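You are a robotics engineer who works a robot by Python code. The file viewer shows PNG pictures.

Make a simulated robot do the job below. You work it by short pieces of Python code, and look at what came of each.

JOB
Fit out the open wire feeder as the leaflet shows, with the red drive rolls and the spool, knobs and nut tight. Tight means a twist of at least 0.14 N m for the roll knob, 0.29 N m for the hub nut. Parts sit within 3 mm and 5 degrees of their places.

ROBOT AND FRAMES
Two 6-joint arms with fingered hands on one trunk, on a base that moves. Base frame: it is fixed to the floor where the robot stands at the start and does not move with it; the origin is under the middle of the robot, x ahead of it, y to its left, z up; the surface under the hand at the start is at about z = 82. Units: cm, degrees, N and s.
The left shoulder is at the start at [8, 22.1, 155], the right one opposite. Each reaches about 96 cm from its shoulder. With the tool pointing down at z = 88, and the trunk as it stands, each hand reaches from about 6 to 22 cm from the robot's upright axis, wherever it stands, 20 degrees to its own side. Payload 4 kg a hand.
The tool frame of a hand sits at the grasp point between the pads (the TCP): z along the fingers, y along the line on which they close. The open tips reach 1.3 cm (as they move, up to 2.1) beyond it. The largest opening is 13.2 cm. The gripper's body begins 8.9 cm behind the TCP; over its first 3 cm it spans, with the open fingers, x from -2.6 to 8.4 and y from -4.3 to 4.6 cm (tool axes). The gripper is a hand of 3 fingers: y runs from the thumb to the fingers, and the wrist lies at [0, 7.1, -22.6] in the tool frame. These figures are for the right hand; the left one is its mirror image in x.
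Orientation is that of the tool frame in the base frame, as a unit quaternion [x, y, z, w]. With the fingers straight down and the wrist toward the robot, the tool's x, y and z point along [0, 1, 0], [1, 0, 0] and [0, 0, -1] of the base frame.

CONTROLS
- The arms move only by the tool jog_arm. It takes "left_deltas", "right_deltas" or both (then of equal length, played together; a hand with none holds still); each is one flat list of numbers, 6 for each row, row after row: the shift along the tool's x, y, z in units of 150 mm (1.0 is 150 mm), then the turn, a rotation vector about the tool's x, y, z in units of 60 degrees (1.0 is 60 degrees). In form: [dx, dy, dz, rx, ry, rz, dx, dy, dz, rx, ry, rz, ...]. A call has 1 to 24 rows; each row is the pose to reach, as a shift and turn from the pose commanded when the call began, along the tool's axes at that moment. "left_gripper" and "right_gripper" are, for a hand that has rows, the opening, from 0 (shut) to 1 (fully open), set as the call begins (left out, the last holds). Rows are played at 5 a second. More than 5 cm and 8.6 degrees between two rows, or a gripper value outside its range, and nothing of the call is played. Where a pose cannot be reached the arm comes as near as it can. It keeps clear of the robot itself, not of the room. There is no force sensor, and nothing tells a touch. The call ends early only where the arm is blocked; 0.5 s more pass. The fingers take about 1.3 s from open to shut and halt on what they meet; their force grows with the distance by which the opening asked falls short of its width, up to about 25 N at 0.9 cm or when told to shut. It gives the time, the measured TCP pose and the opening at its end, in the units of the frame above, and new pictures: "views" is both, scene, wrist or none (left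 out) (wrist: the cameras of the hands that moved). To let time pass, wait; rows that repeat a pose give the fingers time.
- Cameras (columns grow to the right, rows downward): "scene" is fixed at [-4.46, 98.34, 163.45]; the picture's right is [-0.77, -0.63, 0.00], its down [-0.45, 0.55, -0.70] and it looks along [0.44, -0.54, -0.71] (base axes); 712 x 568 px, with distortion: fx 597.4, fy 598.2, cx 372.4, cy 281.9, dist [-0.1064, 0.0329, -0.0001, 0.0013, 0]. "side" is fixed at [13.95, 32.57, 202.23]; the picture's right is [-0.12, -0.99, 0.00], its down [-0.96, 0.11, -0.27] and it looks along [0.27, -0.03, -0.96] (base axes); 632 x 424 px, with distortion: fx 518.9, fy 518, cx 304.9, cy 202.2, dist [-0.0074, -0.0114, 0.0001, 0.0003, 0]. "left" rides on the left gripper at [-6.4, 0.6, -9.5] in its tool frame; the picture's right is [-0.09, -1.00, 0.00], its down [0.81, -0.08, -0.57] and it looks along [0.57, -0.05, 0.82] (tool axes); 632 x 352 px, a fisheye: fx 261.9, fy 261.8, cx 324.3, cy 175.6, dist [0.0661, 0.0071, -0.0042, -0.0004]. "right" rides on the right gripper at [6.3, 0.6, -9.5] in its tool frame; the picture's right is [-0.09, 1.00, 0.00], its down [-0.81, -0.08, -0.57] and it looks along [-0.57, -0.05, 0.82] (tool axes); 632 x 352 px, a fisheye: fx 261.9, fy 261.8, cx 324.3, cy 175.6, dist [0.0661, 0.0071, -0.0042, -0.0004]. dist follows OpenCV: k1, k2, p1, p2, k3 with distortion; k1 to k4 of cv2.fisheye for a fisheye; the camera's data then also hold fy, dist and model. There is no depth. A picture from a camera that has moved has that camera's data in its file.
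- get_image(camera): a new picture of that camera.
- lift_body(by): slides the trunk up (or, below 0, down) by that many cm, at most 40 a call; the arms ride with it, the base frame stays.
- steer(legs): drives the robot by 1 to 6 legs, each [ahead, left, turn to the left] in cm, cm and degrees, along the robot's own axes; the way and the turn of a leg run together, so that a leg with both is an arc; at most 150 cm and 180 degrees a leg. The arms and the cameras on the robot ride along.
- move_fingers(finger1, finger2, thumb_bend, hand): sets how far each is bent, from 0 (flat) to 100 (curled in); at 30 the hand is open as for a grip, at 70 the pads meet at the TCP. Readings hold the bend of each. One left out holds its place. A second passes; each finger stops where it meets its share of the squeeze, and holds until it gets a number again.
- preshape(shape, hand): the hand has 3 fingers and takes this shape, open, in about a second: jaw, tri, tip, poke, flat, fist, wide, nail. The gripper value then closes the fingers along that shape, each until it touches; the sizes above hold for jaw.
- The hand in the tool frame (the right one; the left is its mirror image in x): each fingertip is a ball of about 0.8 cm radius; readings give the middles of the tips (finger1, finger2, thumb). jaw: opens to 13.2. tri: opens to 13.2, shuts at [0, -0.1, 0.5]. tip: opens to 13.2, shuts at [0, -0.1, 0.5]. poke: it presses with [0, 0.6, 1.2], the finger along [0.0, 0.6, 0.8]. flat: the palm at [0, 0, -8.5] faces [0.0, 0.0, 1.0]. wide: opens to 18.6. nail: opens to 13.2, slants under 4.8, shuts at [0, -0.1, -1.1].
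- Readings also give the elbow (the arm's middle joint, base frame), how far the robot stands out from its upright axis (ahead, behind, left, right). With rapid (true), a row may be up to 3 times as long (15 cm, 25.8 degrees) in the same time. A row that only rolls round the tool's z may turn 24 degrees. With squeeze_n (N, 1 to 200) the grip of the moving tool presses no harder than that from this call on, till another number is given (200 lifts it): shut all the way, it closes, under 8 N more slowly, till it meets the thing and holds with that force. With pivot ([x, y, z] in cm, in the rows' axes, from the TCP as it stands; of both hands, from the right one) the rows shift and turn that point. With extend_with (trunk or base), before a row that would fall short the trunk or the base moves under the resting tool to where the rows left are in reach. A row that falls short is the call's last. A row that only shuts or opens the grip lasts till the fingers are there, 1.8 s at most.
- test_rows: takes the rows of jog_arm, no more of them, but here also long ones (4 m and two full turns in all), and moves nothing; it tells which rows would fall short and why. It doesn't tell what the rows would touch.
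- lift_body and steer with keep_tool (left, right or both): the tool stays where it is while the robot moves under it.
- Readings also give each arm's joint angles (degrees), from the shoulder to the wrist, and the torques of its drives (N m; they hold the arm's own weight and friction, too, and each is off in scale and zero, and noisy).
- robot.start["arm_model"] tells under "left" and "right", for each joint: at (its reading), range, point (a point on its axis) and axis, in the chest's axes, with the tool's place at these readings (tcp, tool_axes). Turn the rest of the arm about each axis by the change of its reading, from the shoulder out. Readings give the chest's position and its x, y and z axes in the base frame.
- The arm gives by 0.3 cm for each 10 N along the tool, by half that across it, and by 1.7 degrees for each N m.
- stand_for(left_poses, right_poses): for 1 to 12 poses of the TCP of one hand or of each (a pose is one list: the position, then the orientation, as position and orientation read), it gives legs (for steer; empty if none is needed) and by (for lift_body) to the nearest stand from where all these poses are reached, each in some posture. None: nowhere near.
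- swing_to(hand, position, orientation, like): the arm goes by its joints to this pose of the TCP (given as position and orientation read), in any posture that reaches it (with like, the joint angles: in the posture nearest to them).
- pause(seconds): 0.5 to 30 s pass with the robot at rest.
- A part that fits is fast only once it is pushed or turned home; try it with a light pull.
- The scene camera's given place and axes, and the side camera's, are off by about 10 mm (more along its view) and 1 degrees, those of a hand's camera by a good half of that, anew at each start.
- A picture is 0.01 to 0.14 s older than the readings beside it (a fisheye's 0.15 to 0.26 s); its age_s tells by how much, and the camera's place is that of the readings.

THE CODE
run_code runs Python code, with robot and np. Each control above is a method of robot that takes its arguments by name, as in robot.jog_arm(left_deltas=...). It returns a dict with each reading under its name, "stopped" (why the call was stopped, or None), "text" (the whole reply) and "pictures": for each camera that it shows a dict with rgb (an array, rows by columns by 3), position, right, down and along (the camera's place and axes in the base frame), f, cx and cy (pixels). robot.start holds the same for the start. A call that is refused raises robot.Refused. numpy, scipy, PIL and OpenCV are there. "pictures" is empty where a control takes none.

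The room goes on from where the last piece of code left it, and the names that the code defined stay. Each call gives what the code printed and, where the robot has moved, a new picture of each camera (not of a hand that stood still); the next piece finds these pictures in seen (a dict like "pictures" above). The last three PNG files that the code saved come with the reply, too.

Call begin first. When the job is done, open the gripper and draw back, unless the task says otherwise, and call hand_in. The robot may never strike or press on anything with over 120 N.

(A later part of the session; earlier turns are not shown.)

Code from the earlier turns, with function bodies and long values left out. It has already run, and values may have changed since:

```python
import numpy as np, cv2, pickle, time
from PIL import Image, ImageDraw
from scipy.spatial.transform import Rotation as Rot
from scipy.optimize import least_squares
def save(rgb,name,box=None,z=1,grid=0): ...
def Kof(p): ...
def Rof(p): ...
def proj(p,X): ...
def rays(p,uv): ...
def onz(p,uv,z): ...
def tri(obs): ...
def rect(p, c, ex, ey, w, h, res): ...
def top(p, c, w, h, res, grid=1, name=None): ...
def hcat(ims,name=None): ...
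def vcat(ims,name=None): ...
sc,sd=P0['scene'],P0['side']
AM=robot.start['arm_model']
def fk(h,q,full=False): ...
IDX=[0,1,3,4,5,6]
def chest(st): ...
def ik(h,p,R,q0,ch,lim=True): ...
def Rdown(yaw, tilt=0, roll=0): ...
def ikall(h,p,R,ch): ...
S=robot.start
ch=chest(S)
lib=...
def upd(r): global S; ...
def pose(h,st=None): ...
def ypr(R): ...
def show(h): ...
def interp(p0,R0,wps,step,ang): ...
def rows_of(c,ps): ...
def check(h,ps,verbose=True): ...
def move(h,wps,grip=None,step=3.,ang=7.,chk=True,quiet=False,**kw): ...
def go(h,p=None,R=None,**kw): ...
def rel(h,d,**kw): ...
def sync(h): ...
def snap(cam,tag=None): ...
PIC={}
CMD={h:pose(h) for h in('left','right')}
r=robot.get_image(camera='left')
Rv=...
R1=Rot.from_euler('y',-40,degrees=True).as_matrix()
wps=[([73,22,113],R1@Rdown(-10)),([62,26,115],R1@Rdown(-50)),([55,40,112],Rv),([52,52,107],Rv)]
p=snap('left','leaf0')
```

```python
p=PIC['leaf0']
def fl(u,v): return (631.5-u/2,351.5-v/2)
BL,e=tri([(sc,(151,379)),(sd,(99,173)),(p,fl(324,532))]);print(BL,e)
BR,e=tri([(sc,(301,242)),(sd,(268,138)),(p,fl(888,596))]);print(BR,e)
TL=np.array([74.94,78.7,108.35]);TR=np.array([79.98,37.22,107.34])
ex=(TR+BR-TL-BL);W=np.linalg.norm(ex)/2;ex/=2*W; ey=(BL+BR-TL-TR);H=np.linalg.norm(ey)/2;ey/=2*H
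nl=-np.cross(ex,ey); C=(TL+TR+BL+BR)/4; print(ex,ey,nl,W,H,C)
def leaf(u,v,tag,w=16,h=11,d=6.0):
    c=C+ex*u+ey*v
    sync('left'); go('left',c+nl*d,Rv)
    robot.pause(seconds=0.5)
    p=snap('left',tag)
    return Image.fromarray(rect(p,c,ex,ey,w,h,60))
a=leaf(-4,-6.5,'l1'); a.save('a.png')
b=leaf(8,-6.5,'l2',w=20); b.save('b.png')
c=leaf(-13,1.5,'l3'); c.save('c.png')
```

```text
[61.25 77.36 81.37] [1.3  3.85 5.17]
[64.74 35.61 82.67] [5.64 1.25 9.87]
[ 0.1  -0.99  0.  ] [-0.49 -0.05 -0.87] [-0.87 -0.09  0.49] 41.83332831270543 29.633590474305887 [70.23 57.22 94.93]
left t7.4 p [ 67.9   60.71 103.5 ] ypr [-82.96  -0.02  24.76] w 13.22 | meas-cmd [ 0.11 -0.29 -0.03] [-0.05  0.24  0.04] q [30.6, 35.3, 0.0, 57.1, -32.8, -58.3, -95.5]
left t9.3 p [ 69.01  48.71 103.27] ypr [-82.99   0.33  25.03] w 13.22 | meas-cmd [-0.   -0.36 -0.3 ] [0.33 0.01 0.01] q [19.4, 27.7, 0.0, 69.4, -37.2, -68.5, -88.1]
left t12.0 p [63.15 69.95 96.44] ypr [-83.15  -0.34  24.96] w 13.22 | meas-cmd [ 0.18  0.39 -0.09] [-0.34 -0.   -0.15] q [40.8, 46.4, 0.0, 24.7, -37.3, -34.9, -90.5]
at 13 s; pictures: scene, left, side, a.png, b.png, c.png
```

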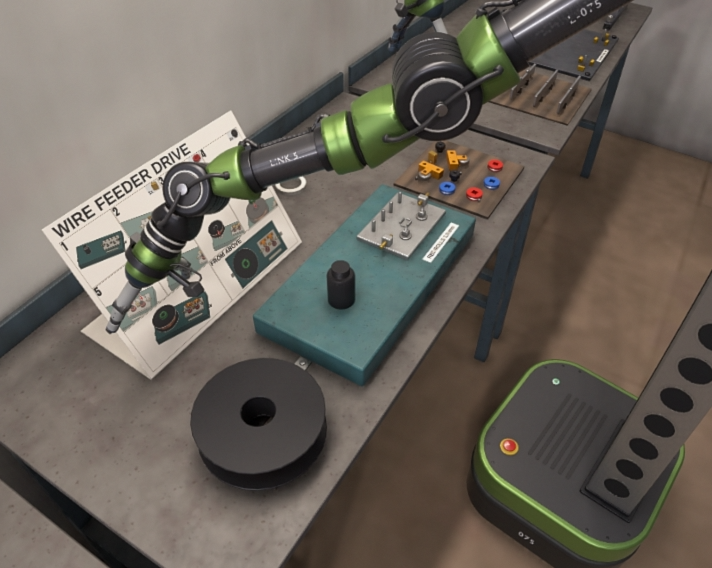

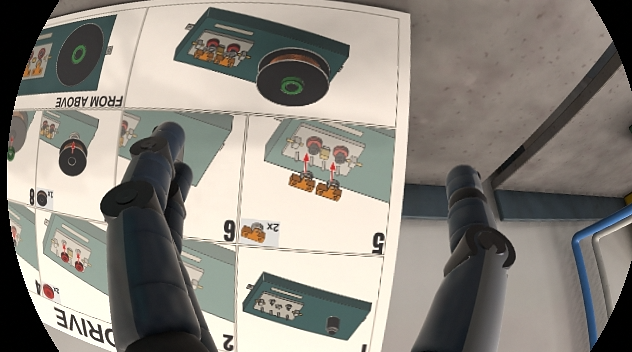

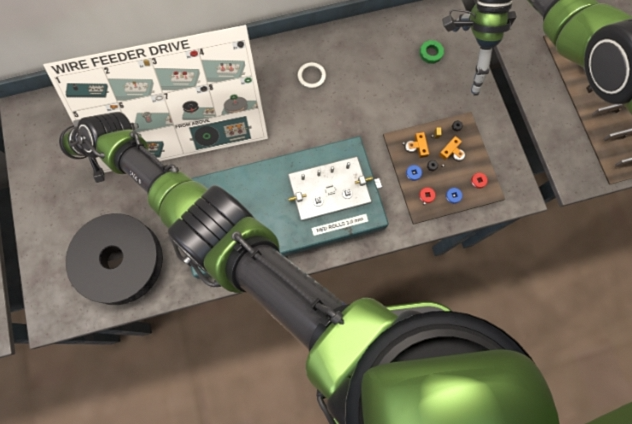

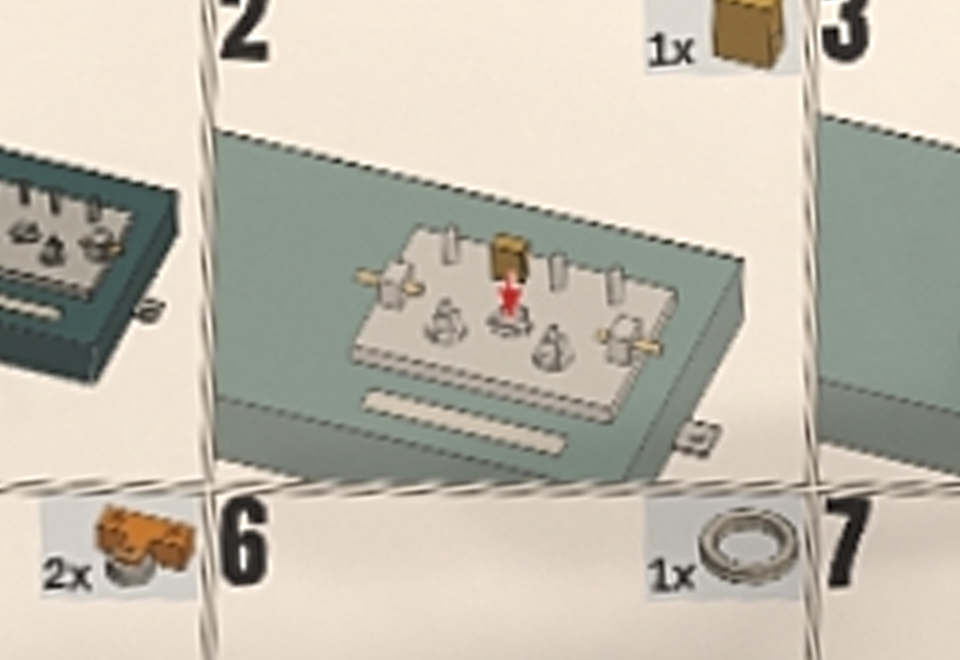

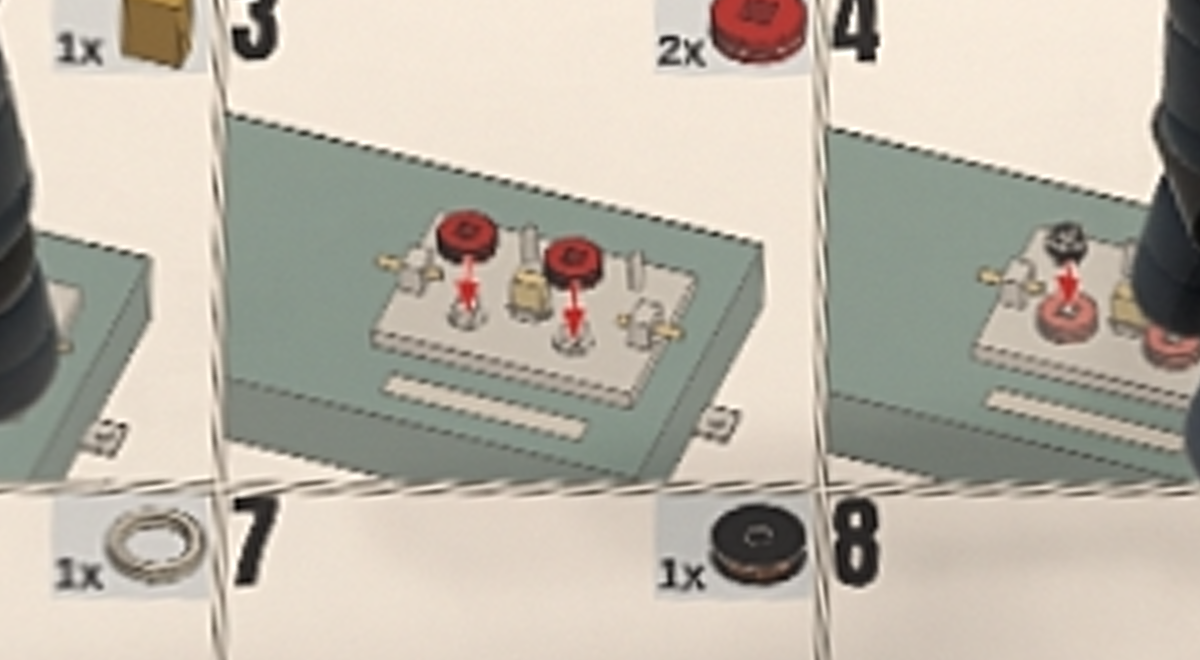

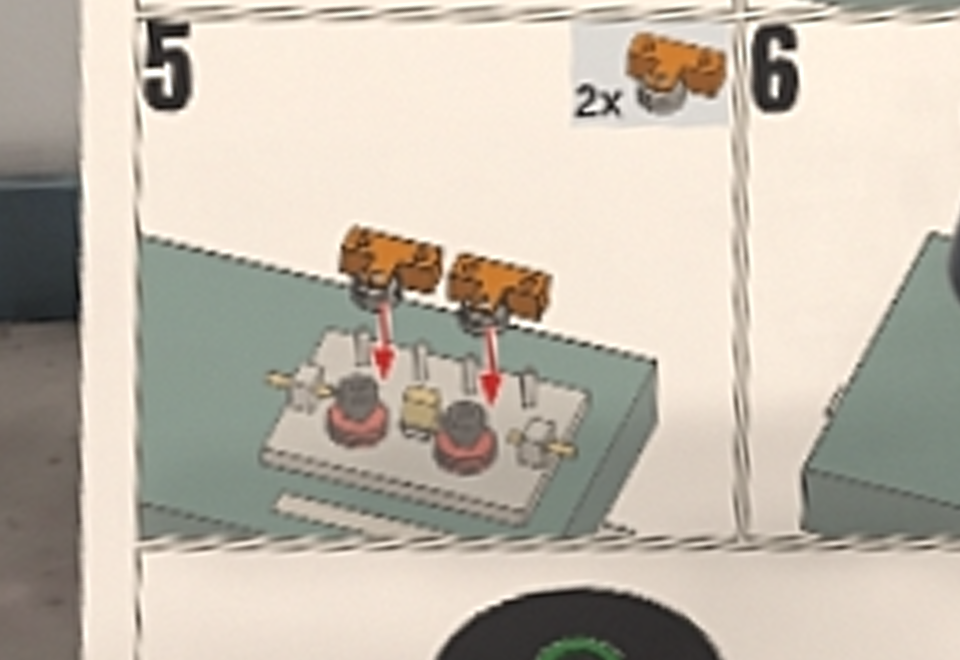

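```python
def settle(t=0.5):
    return upd(robot.pause(seconds=t))
settle(); show('left')
def leaf(u,v,tag,w=16,h=11,d=6.0,u2=None,v2=None):
    c=C+ex*u+ey*v
    go('left',c+nl*d,Rv); settle(); show('left')
    p=snap('left',tag)
    if u2 is not None: c=C+ex*u2+ey*v2
    return Image.fromarray(rect(p,c,ex,ey,w,h,60))
a=leaf(0,1.5,'l4',w=22); a.save('a.png')
b=leaf(11,4,'l5',w=18,h=18,d=7,u2=11,v2=6); b.save('b.png')
go('left',[55,44,108])
```

```text
left t13.0 p [63.12 69.91 96.47] ypr [-83.01  -0.26  25.1 ] w 13.22 | meas-cmd [ 0.15  0.35 -0.06] [-0.25 -0.14 -0.01] q [40.8, 46.4, 0.0, 24.6, -37.4, -35.0, -90.3]
left t14.6 p [64.42 57.22 96.79] ypr [-83.06  -0.48  24.98] w 13.22 | meas-cmd [0.13 0.59 0.22] [-0.48 -0.04 -0.06] q [29.5, 27.3, 0.0, 59.0, -35.2, -53.9, -90.4]
left t15.1 p [64.42 57.2  96.78] ypr [-83.17  -0.46  25.09] w 13.22 | meas-cmd [0.13 0.57 0.21] [-0.45 -0.15 -0.17] q [29.5, 27.3, 0.0, 59.1, -35.1, -53.9, -90.5]
left t16.5 p [63.35 46.04 95.29] ypr [-83.03  -0.37  24.99] w 13.22 | meas-cmd [0.02 0.57 0.37] [-0.37 -0.03 -0.03] q [18.8, 17.4, 0.0, 71.4, -39.1, -62.3, -82.1]
left t17.0 p [63.35 46.03 95.25] ypr [-83.15  -0.35  25.1 ] w 13.22 | meas-cmd [0.02 0.56 0.33] [-0.34 -0.14 -0.14] q [18.9, 17.4, 0.0, 71.5, -39.0, -62.3, -82.2]
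left t18.8 p [ 55.09  44.52 108.43] ypr [-83.15  -0.35  25.1 ] w 13.22 | meas-cmd [0.09 0.52 0.43] [-0.34 -0.14 -0.14] q [20.5, 6.6, 0.0, 108.1, -33.3, -82.4, -99.5]
at 19 s; pictures: scene, left, side, a.png, b.png
```

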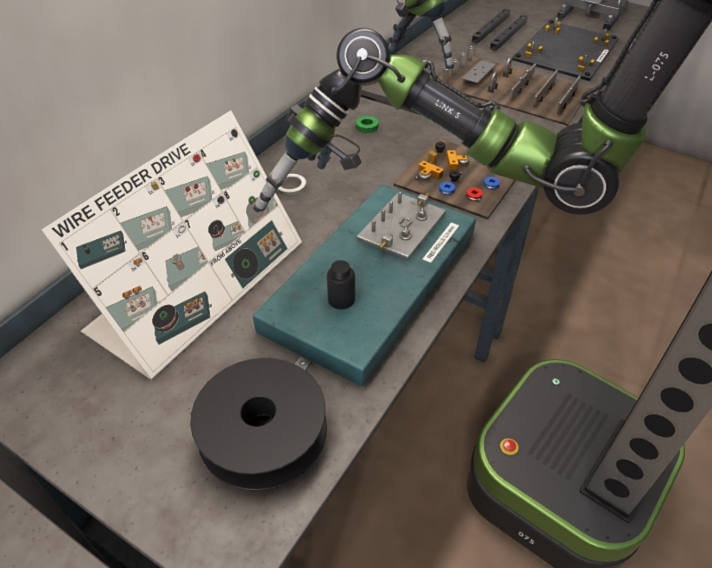

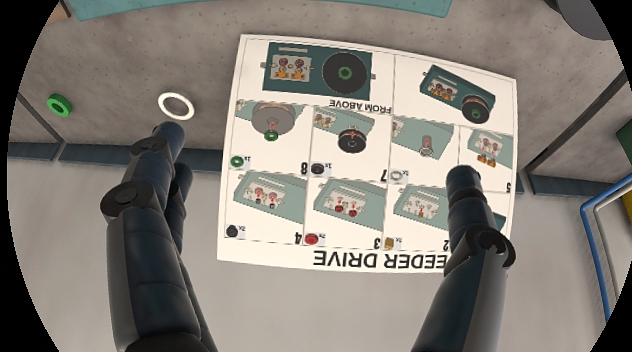

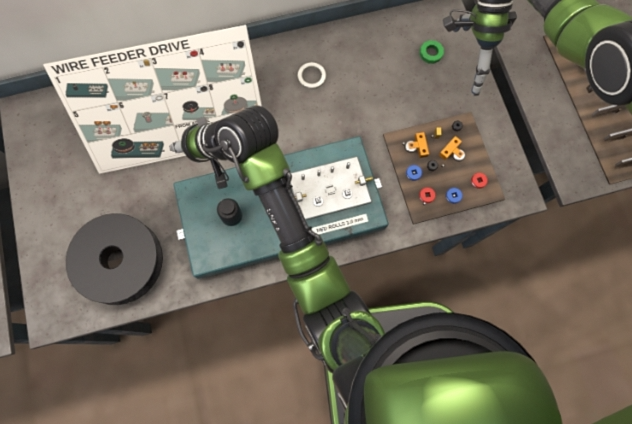

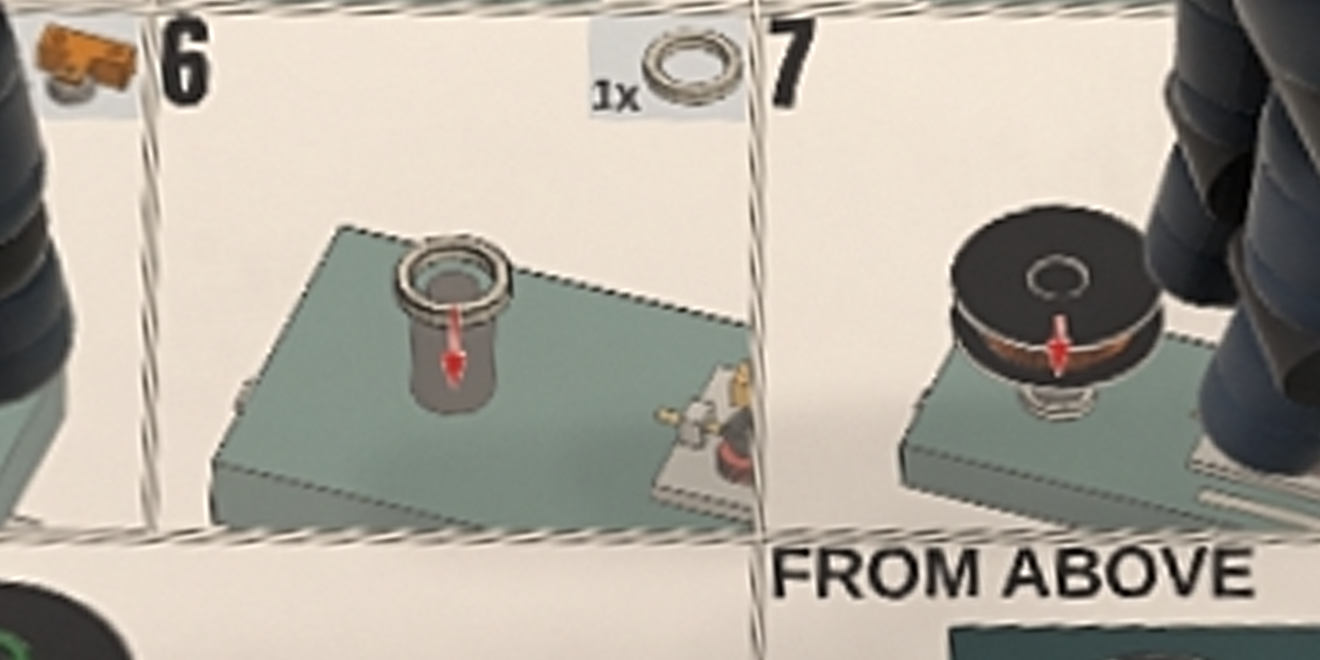

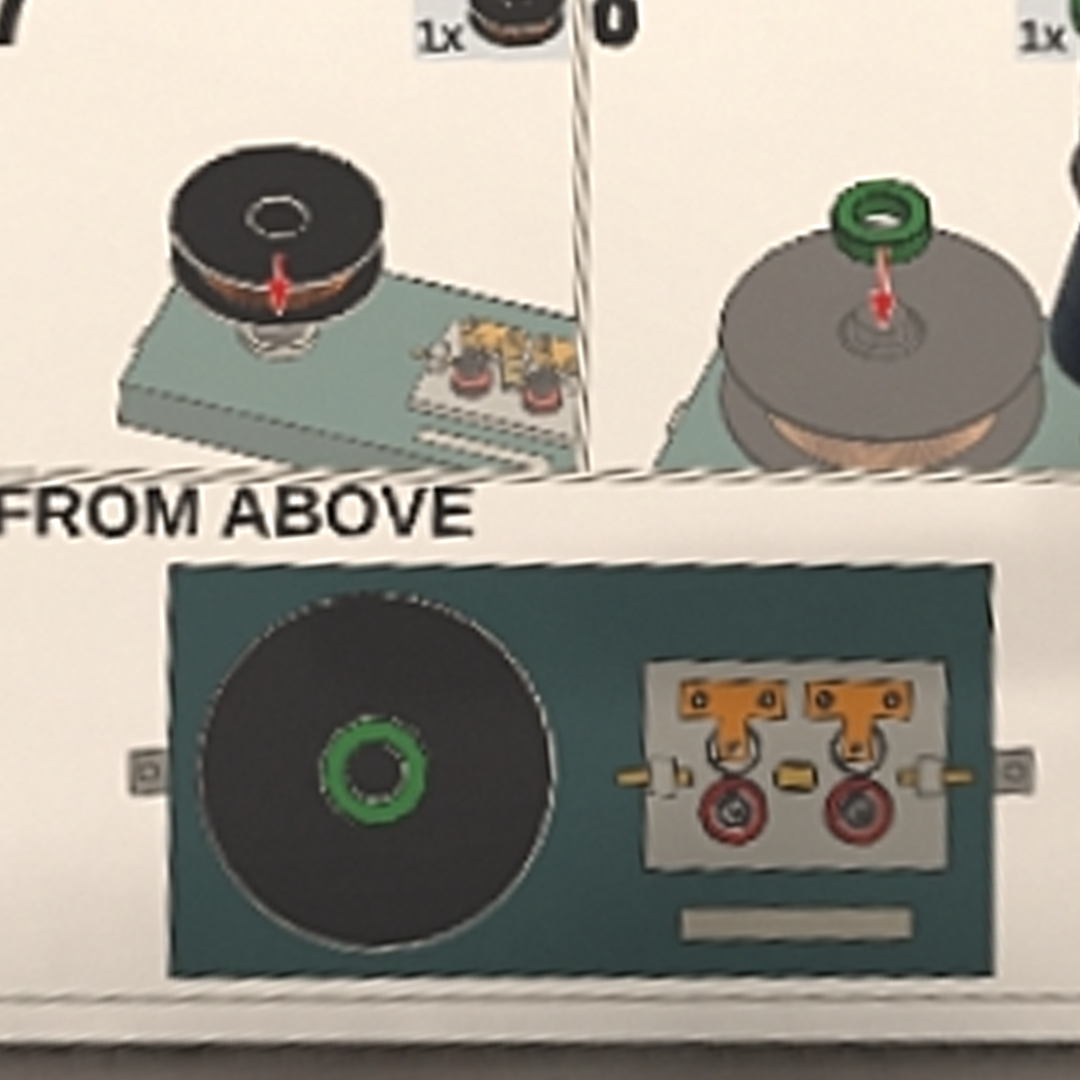

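```python
r=upd(robot.swing_to(hand='right',position=[56,-8,106],orientation=list(Rot.from_matrix(Rdown(-90)).as_quat()),like=[-10,15,0,90,39,-95,105]))
print(r['stopped']); settle(); CMD['right']=(np.array([56,-8,106.]),Rdown(-90)); show('right')
t0=time.time()
for d in ([0,0,-5],[0,0,5],[0,5,0],[0,-5,0],[-5,0,0],[5,0,0],[0,0,0],[0,0,0],[0,.2,0],[0,.2,0],[0,-.2,0],[0,-.2,0]):
    rel('right',d,quiet=True); a=pose('right')[0]; settle(); print(d,a-CMD['right'][0],end=' '); show('right')
print(time.time()-t0); print(S['text'])
```

```text
None
right t23.1 p [ 55.94  -8.02 105.95] ypr [-90.    -0.11   0.  ] w 13.19 | meas-cmd [-0.06 -0.02 -0.05] [-0.11 -0.   -0.  ] q [-8.3, 17.3, 0.0, 93.0, 40.2, -100.2, 109.3]
[0, 0, -5] [-0.05 -0.16 -0.08] right t24.5 p [ 55.95  -8.16 100.92] ypr [-90.    -0.11   0.  ] w 13.19 | meas-cmd [-0.05 -0.16 -0.08] [-0.11 -0.   -0.  ] q [-8.2, 15.9, 0.0, 86.5, 39.6, -94.2, 104.0]
[0, 0, 5] [0.15 0.09 0.02] right t26.0 p [ 56.14  -7.91 106.02] ypr [-90.    -0.11   0.  ] w 13.19 | meas-cmd [0.14 0.09 0.02] [-0.11 -0.   -0.  ] q [-8.4, 17.5, 0.0, 92.6, 40.2, -100.0, 109.2]
[0, 5, 0] [0.05 0.09 0.04] right t27.5 p [ 56.01  -2.93 106.07] ypr [-90.    -0.11   0.  ] w 13.19 | meas-cmd [0.01 0.07 0.07] [-0.11 -0.   -0.  ] q [-14.1, 18.8, 0.0, 90.8, 38.8, -96.2, 113.1]
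[0, -5, 0] [-0.06  0.   -0.12] right t29.0 p [ 55.98  -8.03 105.91] ypr [-90.    -0.11   0.  ] w 13.19 | meas-cmd [-0.02 -0.03 -0.09] [-0.11 -0.   -0.  ] q [-8.3, 17.2, 0.0, 92.9, 40.2, -100.0, 109.1]
[-5, 0, 0] [-0.05 -0.06 -0.15] right t30.5 p [ 50.84  -8.   106.  ] ypr [-90.    -0.11   0.  ] w 13.19 | meas-cmd [-0.16  0.    0.  ] [-0.11 -0.   -0.  ] q [-9.3, 9.9, 0.0, 103.0, 40.3, -101.7, 111.7]
[5, 0, 0] [-0.06 -0.04 -0.1 ] right t32.0 p [ 55.99  -8.02 105.89] ypr [-90.    -0.11   0.  ] w 13.19 | meas-cmd [-0.01 -0.02 -0.11] [-0.11 -0.   -0.  ] q [-8.3, 17.2, 0.0, 93.1, 40.2, -100.1, 109.2]
[0, 0, 0] [-0.07 -0.03 -0.08] right t32.8 p [ 55.95  -8.03 105.9 ] ypr [-90.    -0.11   0.  ] w 13.19 | meas-cmd [-0.05 -0.03 -0.1 ] [-0.11 -0.   -0.  ] q [-8.3, 17.1, 0.0, 93.1, 40.2, -100.2, 109.2]
[0, 0, 0] [-0.06 -0.03 -0.09] right t33.6 p [ 55.94  -8.03 105.91] ypr [-90.    -0.11   0.  ] w 13.19 | meas-cmd [-0.06 -0.03 -0.09] [-0.11 -0.   -0.  ] q [-8.3, 17.1, 0.0, 93.1, 40.2, -100.2, 109.2]
[0, 0.2, 0] [ 0.   -0.15  0.03] right t34.9 p [ 56.    -7.93 106.04] ypr [-90.    -0.11   0.  ] w 13.19 | meas-cmd [ 0.   -0.13  0.04] [-0.11 -0.   -0.  ] q [-8.6, 17.3, 0.0, 92.9, 40.1, -100.0, 109.4]
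[0, 0.2, 0] [-0.07 -0.15  0.04] right t35.8 p [ 55.97  -7.69 105.86] ypr [-90.    -0.11   0.  ] w 13.19 | meas-cmd [-0.03 -0.09 -0.14] [-0.11 -0.   -0.  ] q [-8.7, 17.3, 0.0, 92.9, 40.1, -99.9, 109.5]
[0, -0.2, 0] [ 0.04 -0.01 -0.06] right t36.7 p [ 56.05  -7.85 105.97] ypr [-90.    -0.11   0.  ] w 13.19 | meas-cmd [ 0.05 -0.05 -0.03] [-0.11 -0.   -0.  ] q [-8.6, 17.4, 0.0, 92.8, 40.1, -100.0, 109.4]
[0, -0.2, 0] [-0.01  0.03 -0.03] right t37.6 p [ 55.99  -8.01 105.97] ypr [-90.    -0.11   0.  ] w 13.19 | meas-cmd [-0.01 -0.01 -0.03] [-0.11 -0.   -0.  ] q [-8.4, 17.4, 0.0, 92.8, 40.2, -100.0, 109.2]
10.300947427749634
t: 37.6
left_position: [55.12, 44.48, 108.41]
left_orientation: [0.974, 0.059, 0.217, -0.01]
left_gripper_width: 13.22
left_shape: jaw
left_bend: [30.0, 30.0, 30.0]
left_fingertips: [[-1.21, 7.42, 0.47], [1.15, 7.44, 0.56], [0.02, -7.48, 0.4]]
left_joint angles: [20.5, 6.7, 0.0, 107.9, -33.3, -82.3, -99.5]
left_joint torques: [3.36, 10.34, -2.25, 7.98, -0.44, 0.68, -0.21]
left_elbow: [15.36, 24.65, 118.35]
right_position: [55.99, -8.01, 105.97]
right_orientation: [1.0, 0.0, 0.0, 0.001]
right_gripper_width: 13.19
right_shape: jaw
right_bend: [30.0, 30.0, 30.0]
right_fingertips: [[1.17, 7.41, 0.51], [-1.28, 7.38, 0.57], [0.01, -7.46, 0.4]]
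right_joint angles: [-8.4, 17.4, 0.0, 92.8, 40.2, -100.0, 109.2]
right_joint torques: [-1.05, 14.57, -0.77, 6.96, 0.54, 0.42, 0.02]
right_elbow: [22.89, -20.24, 120.29]
trunk travel left (down, up): [-80.3, 3.7]
robot x, y, heading: [-0.04, 0.19, 0.0]
stands out: [64.9, 29.0, 53.2, 30.1]
chest position: [0.42, 0.07, 155.06]
chest axes: [[1.0, 0.0, -0.0024], [0.0, 1.0, -0.0006], [0.0024, 0.0006, 1.0]]
at 38 s; pictures: scene, right, side
```

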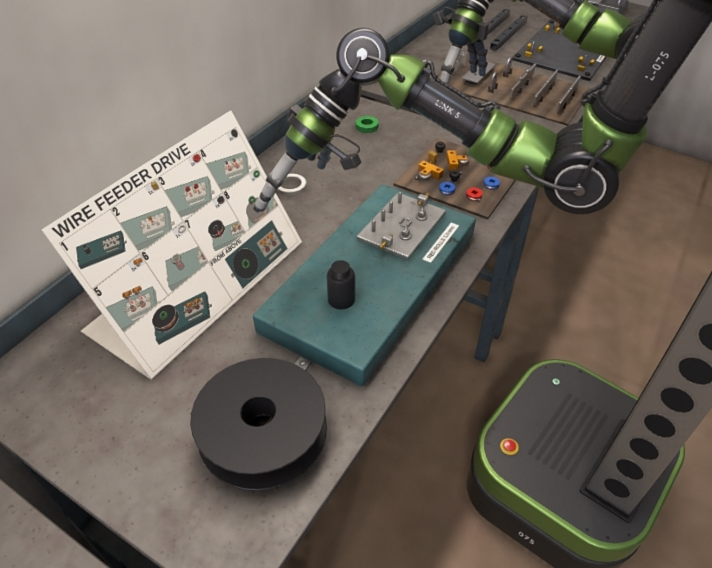

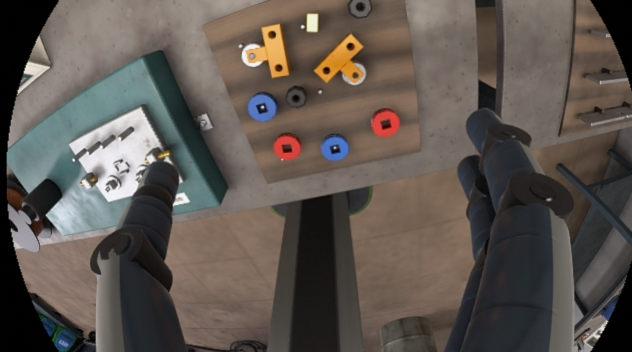

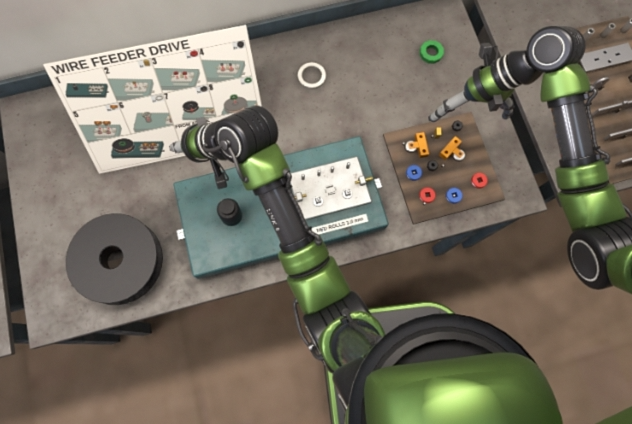

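```python
def view(h,tag,target,R,d,via=None):
    # put camera axis on target, TCP d cm short of it
    al=R@np.array([-0.57 if h=='right' else 0.57,-0.05,0.82]); p=np.array(target,float)-al*d
    go(h,p,R,quiet=True); settle(0.6); pc=snap(h,tag); pc['cmd']=CMD[h]; show(h); return pc
T=[53,-4,83]
view('right','r0',T,Rdown(-90),13)
view('right','r1',T,Rdown(-90,0,-25),11)
view('right','r2',T,Rdown(-70,0,10),13)
view('right','r3',T,Rdown(-120,10,0),14)
view('right','r4',T,Rdown(-140,-10,-20),13)
view('right','r5',T,Rdown(-110,0,-30),18)
vcat([hcat([save(PIC['r%d'%i]['rgb'],None) for i in (j,j+1)]) for j in (0,2,4)],'a.png')
save(PIC['r0']['rgb'],'b.png',(150,0,500,352),3)
```

```text
right t39.8 p [60.49 -4.65 93.82] ypr [-90.    -0.11   0.  ] w 13.19 | meas-cmd [ 0.08 -0.    0.16] [-0.11 -0.   -0.  ] q [-11.2, 25.1, 0.0, 61.0, 39.8, -79.7, 95.9]
IK trouble row 1 of 4 [61.45 -4.6  91.09] [-90.    0.  -12.5] [-10.14  48.8    0.    12.09  44.43 -70.58  85.57] err 0.42
Traceback (most recent call last):
  File "code9", line 7, in <module>
    view('right','r1',T,Rdown(-90,0,-25),11)
    ~~~~^^^^^^^^^^^^^^^^^^^^^^^^^^^^^^^^^^^^
  File "code9", line 4, in view
    go(h,p,R,quiet=True); settle(0.6); pc=snap(h,tag); pc['cmd']=CMD[h]; show(h); return pc
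    ~~^^^^^^^^^^^^^^^^^^
RuntimeError: ik
at 40 s; pictures: scene, right, side
```

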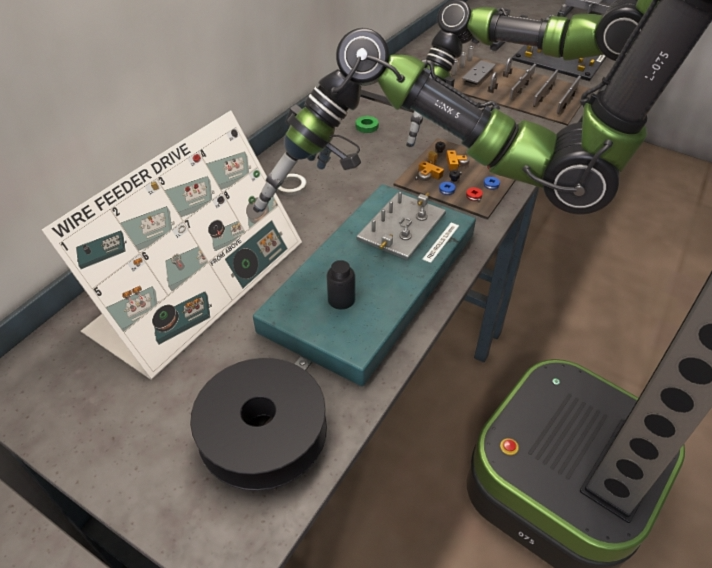

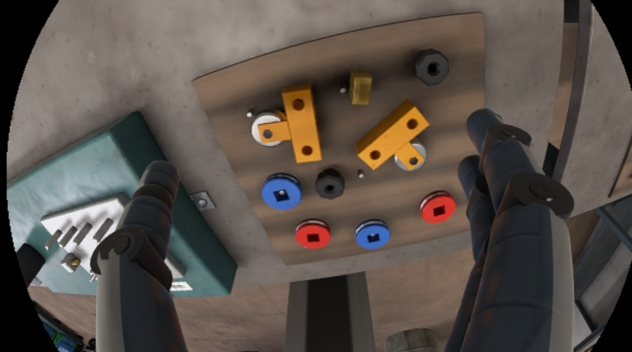

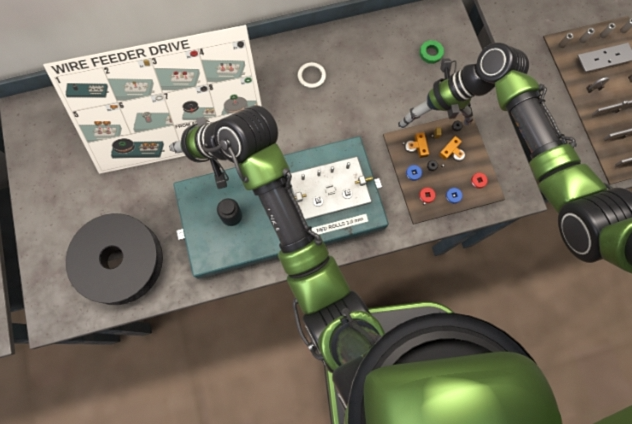

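```python
def tryview(*a):
    try: return view(*a)
    except RuntimeError as e:
        if str(e)!='ik': raise
tryview('right','r1',T,Rdown(-90,0,30),10)
tryview('right','r2',T,Rdown(-60,0,20),13)
tryview('right','r3',T,Rdown(-120,10,0),14)
tryview('right','r4',T,Rdown(-140,-10,10),13)
tryview('right','r5',T,Rdown(-110,0,25),18)
vcat([hcat([save(PIC['r%d'%i]['rgb'],None) for i in (j,j+1) if 'r%d'%i in PIC]) for j in (0,2,4)],'a.png')
save(PIC['r1']['rgb'],'b.png',(150,0,500,352),3)
```

```text
right t42.0 p [53.64 -4.48 92.95] ypr [-90.06  -0.22  29.8 ] w 13.19 | meas-cmd [-0.2   0.02 -0.  ] [-0.22  0.2  -0.06] q [-17.0, -3.0, 0.0, 91.2, 37.9, -54.9, 82.9]
right t44.2 p [56.19 -2.72 95.67] ypr [-59.98  -0.01  20.04] w 13.19 | meas-cmd [-0.01  0.18  0.12] [ 0.01 -0.03  0.02] q [-11.5, 11.7, 0.0, 81.0, 44.0, -89.2, 64.9]
right t47.2 p [ 58.64 -10.38  94.23] ypr [-119.77   10.21    0.02] w 13.19 | meas-cmd [ 0.07 -0.07  0.05] [ 0.17 -0.12  0.22] q [-2.9, 10.8, 0.0, 79.4, 45.3, -65.6, 112.4]
right t49.4 p [57.58 -7.31 94.64] ypr [-140.01   -9.9     9.83] w 13.19 | meas-cmd [ 0.   -0.04 -0.08] [ 0.2   0.03 -0.04] q [-19.4, 13.9, 0.0, 79.7, 3.5, -62.3, 154.4]
right t51.8 p [ 55.51  -5.9  100.76] ypr [-110.09   -0.13   25.13] w 13.19 | meas-cmd [-0.06 -0.01  0.05] [-0.16 -0.08 -0.09] q [-19.6, 0.2, 0.0, 102.4, 19.2, -60.3, 117.3]
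at 52 s; pictures: scene, right, side, a.png, b.png
```

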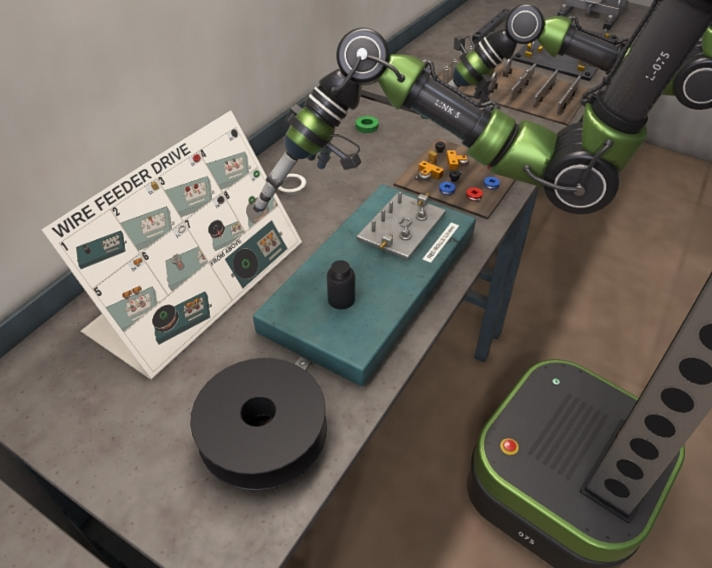

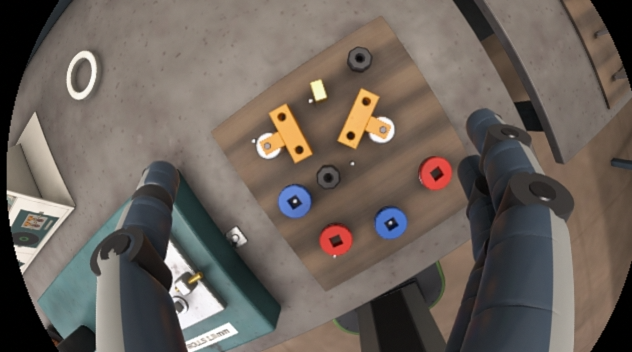

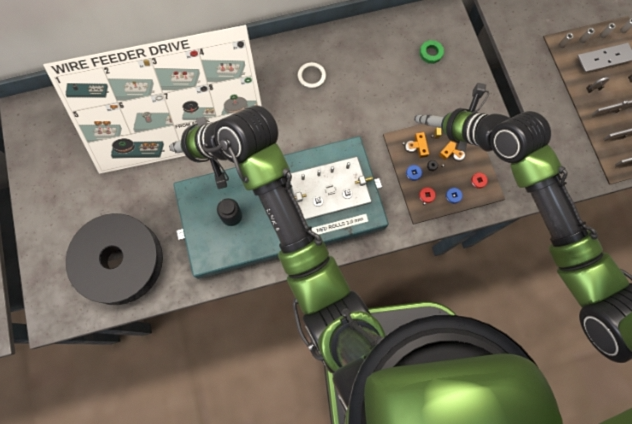

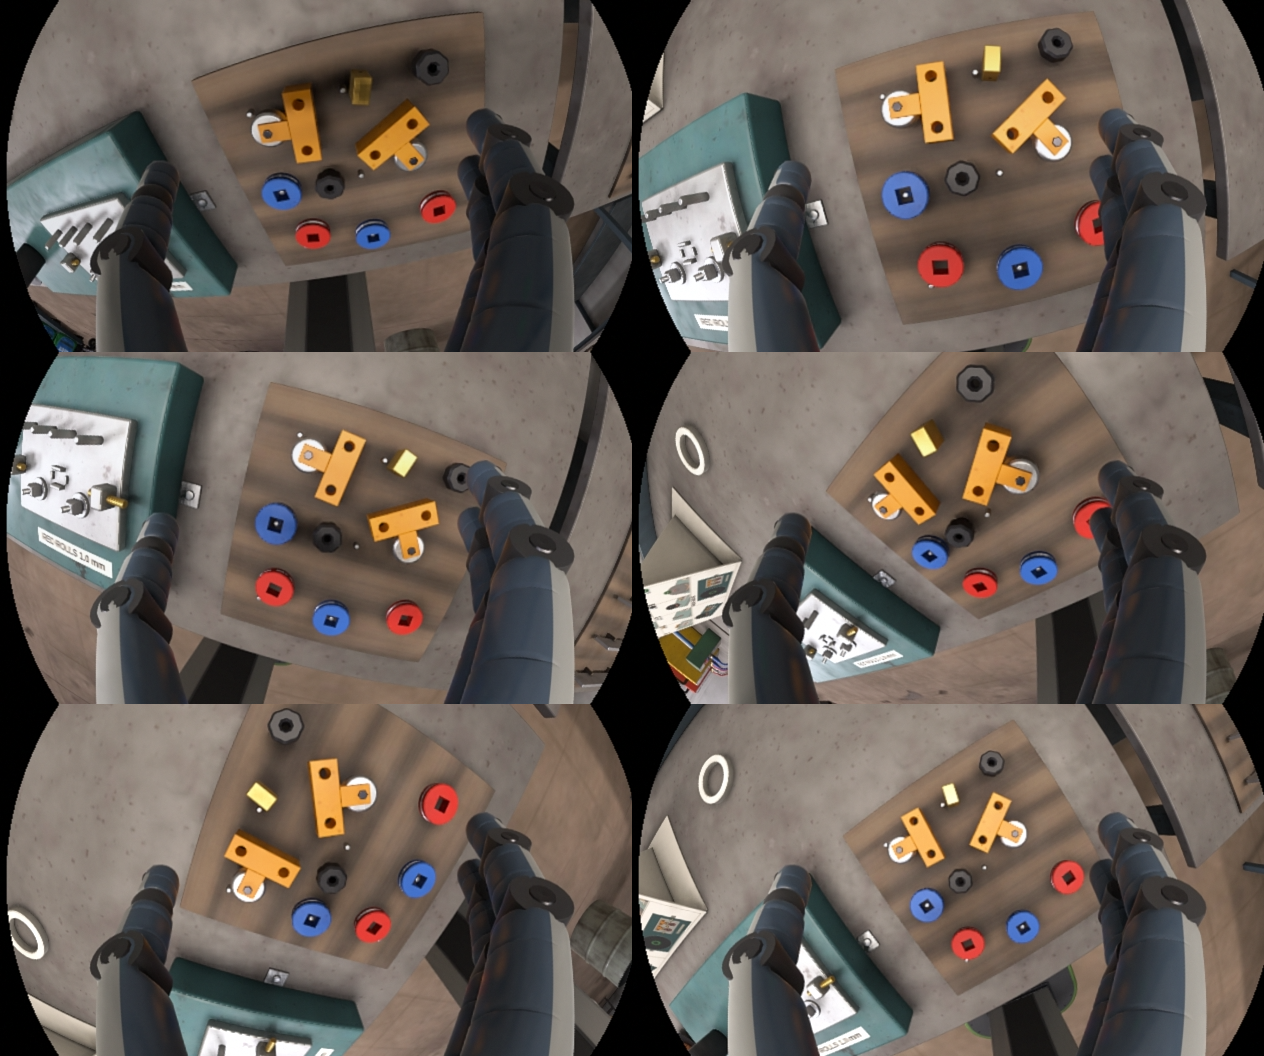

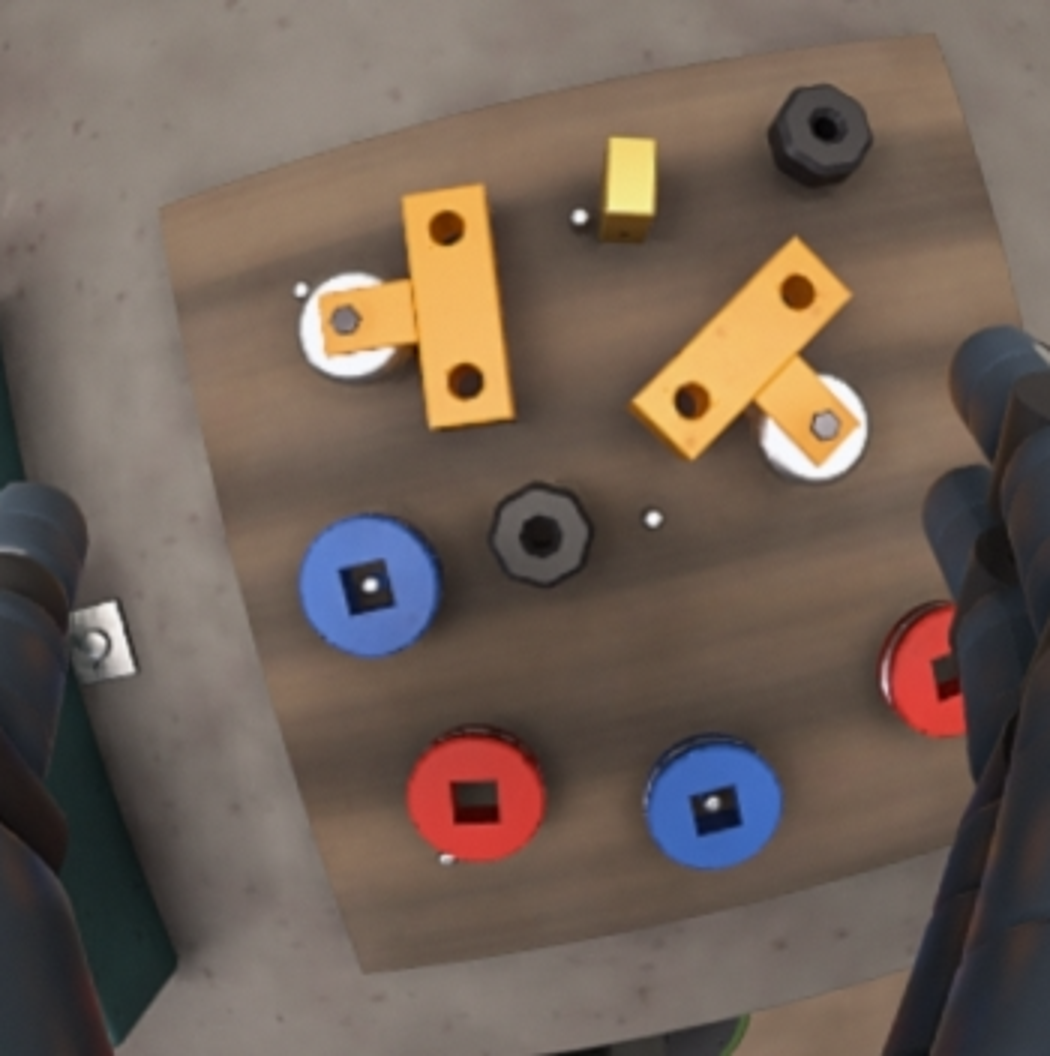

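```python
r=upd(robot.swing_to(hand='left',position=[46,60,112],orientation=list(Rot.from_matrix(Rdown(-83,0,15)).as_quat()),like=S['left_joint angles']))
print(r['stopped']); settle(); CMD['left']=(np.array([46,60,112.]),Rdown(-83,0,15)); show('left')
T2=[50,20.5,88]
go('right',[54,12,104],Rdown(-83,0,25))
tryview('right','p0',T2,Rdown(-83,0,30),8)
tryview('right','p1',T2,Rdown(-83,0,0),10)
tryview('right','p2',T2,Rdown(-53,0,15),9)
tryview('right','p3',T2,Rdown(-113,0,25),9)
tryview('right','p4',T2,Rdown(-150,0,10),10)
tryview('right','p5',T2,Rdown(-173,0,0),10)
vcat([hcat([save(PIC['p%d'%i]['rgb'],None) for i in (j,j+1) if 'p%d'%i in PIC]) for j in (0,2,4)],'a.png')
save(PIC['p0']['rgb'],'b.png',(170,50,470,300),4)
save(PIC['p1']['rgb'],'c.png',(170,50,470,300),4)
```

```text
None
left t54.0 p [ 45.95  60.05 111.9 ] ypr [-82.85  -0.13  14.95] w 13.22 | meas-cmd [-0.05  0.05 -0.1 ] [-0.13  0.03  0.15] q [42.5, 14.8, 0.0, 105.9, -24.2, -85.3, -125.7]
right t56.2 p [ 54.15  12.07 104.01] ypr [-82.87  -0.18  25.11] w 13.19 | meas-cmd [0.15 0.07 0.01] [-0.16 -0.13  0.13] q [-34.7, 11.6, 0.0, 93.9, 26.9, -67.6, 106.6]
right t58.1 p [50.38 20.49 96.03] ypr [-83.21   0.08  29.97] w 13.19 | meas-cmd [-0.33  0.31  0.07] [ 0.08  0.04 -0.21] q [-46.8, 13.3, 0.0, 76.6, 20.4, -44.8, 110.2]
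right t60.3 p [55.76 20.74 96.11] ypr [-83.12   0.     0.  ] w 13.19 | meas-cmd [ 0.04  0.04 -0.09] [-0.    0.   -0.12] q [-36.5, 40.1, 0.0, 39.3, 38.7, -62.9, 106.4]
right t62.5 p [52.72 22.05 96.46] ypr [-53.07   0.18  14.71] w 13.19 | meas-cmd [0.02 0.08 0.  ] [-0.03  0.33 -0.07] q [-38.2, 30.4, 0.0, 55.5, 41.7, -74.7, 78.5]
right t65.4 p [51.1  19.51 96.99] ypr [-112.82   -0.07   24.77] w 13.19 | meas-cmd [-0.13  0.02  0.13] [0.02 0.24 0.18] q [-50.8, 18.4, 0.0, 72.6, -10.3, -45.9, 158.4]
IK trouble row 1 of 6 [51.38 18.53 96.93] [-125.32    1.09   20.04] [-49.22  20.45   0.    70.43 -14.19 -48.1  172.  ] err 0.35
IK trouble row 1 of 10 [51.03 18.55 96.73] [-124.9     2.13   20.23] [-49.44  19.35   0.    71.47 -14.22 -46.96 172.  ] err 0.39
Traceback (most recent call last):
  File "code11", line 11, in <module>
    vcat([hcat([save(PIC['p%d'%i]['rgb'],None) for i in (j,j+1) if 'p%d'%i in PIC]) for j in (0,2,4)],'a.png')
          ~~~~^^^^^^^^^^^^^^^^^^^^^^^^^^^^^^^^^^^^^^^^^^^^^^^^^^^^^^^^^^^^^^^^^^^^^
ValueError: max() iterable argument is empty
at 65 s; pictures: scene, right, left, side
```

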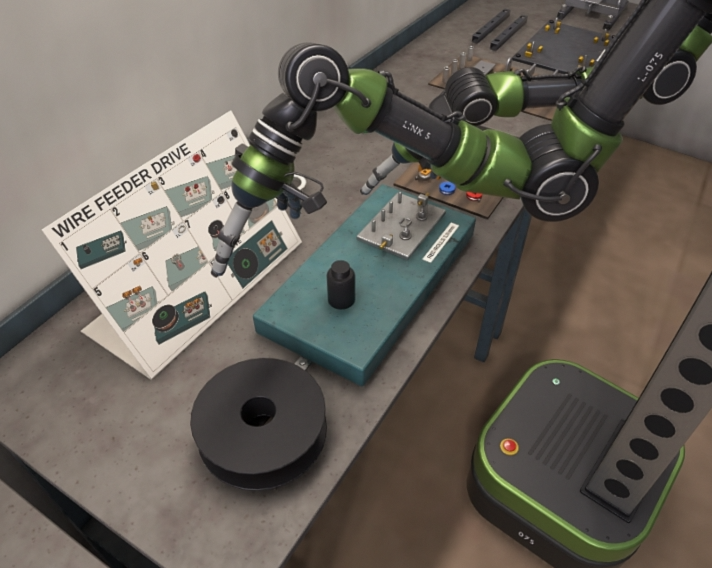

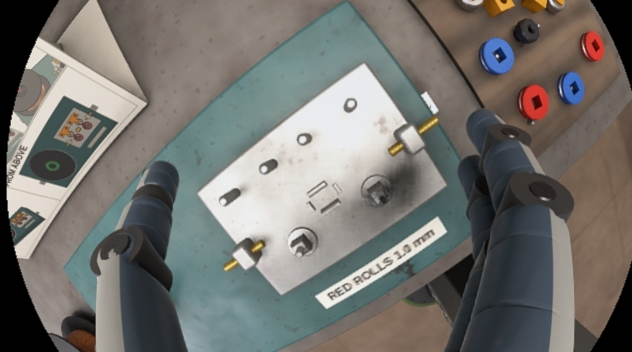

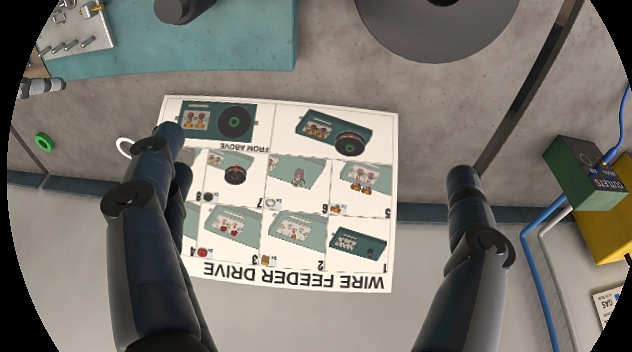

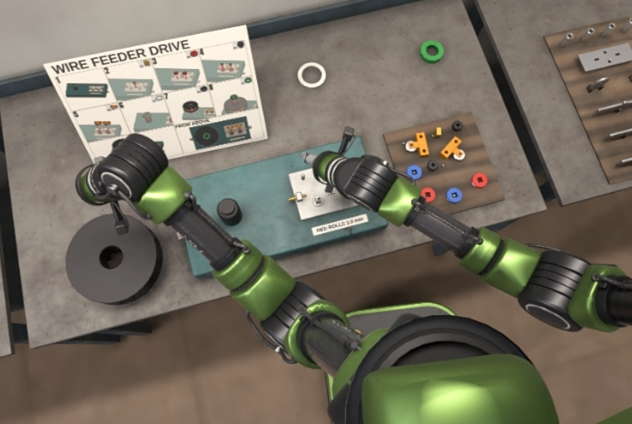

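```python
T3=[47.5,20.5,88]
tryview('right','p4',T3,Rdown(-83,0,32),5)
tryview('right','p5',T3,Rdown(-100,0,-10),8)
save(PIC['p0']['rgb'],'a.png',(170,50,470,300),4)
save(PIC['p4']['rgb'],'b.png',(170,50,470,300),4)
save(PIC['p1']['rgb'],'c.png',(190,70,440,250),5)
```

```text
right t67.6 p [47.7  20.36 92.92] ypr [-83.07   0.03  32.22] w 13.19 | meas-cmd [-0.07  0.08 -0.07] [ 0.05 -0.22 -0.07] q [-49.9, 10.2, 0.0, 75.1, 18.2, -37.8, 111.6]
right t70.4 p [53.06 19.25 93.8 ] ypr [-100.03    0.03  -10.14] w 13.19 | meas-cmd [0.09 0.12 0.13] [ 0.06  0.13 -0.03] q [-35.1, 36.7, 0.0, 40.8, 39.9, -58.9, 123.2]
at 70 s; pictures: scene, right, side, a.png, b.png, c.png
```

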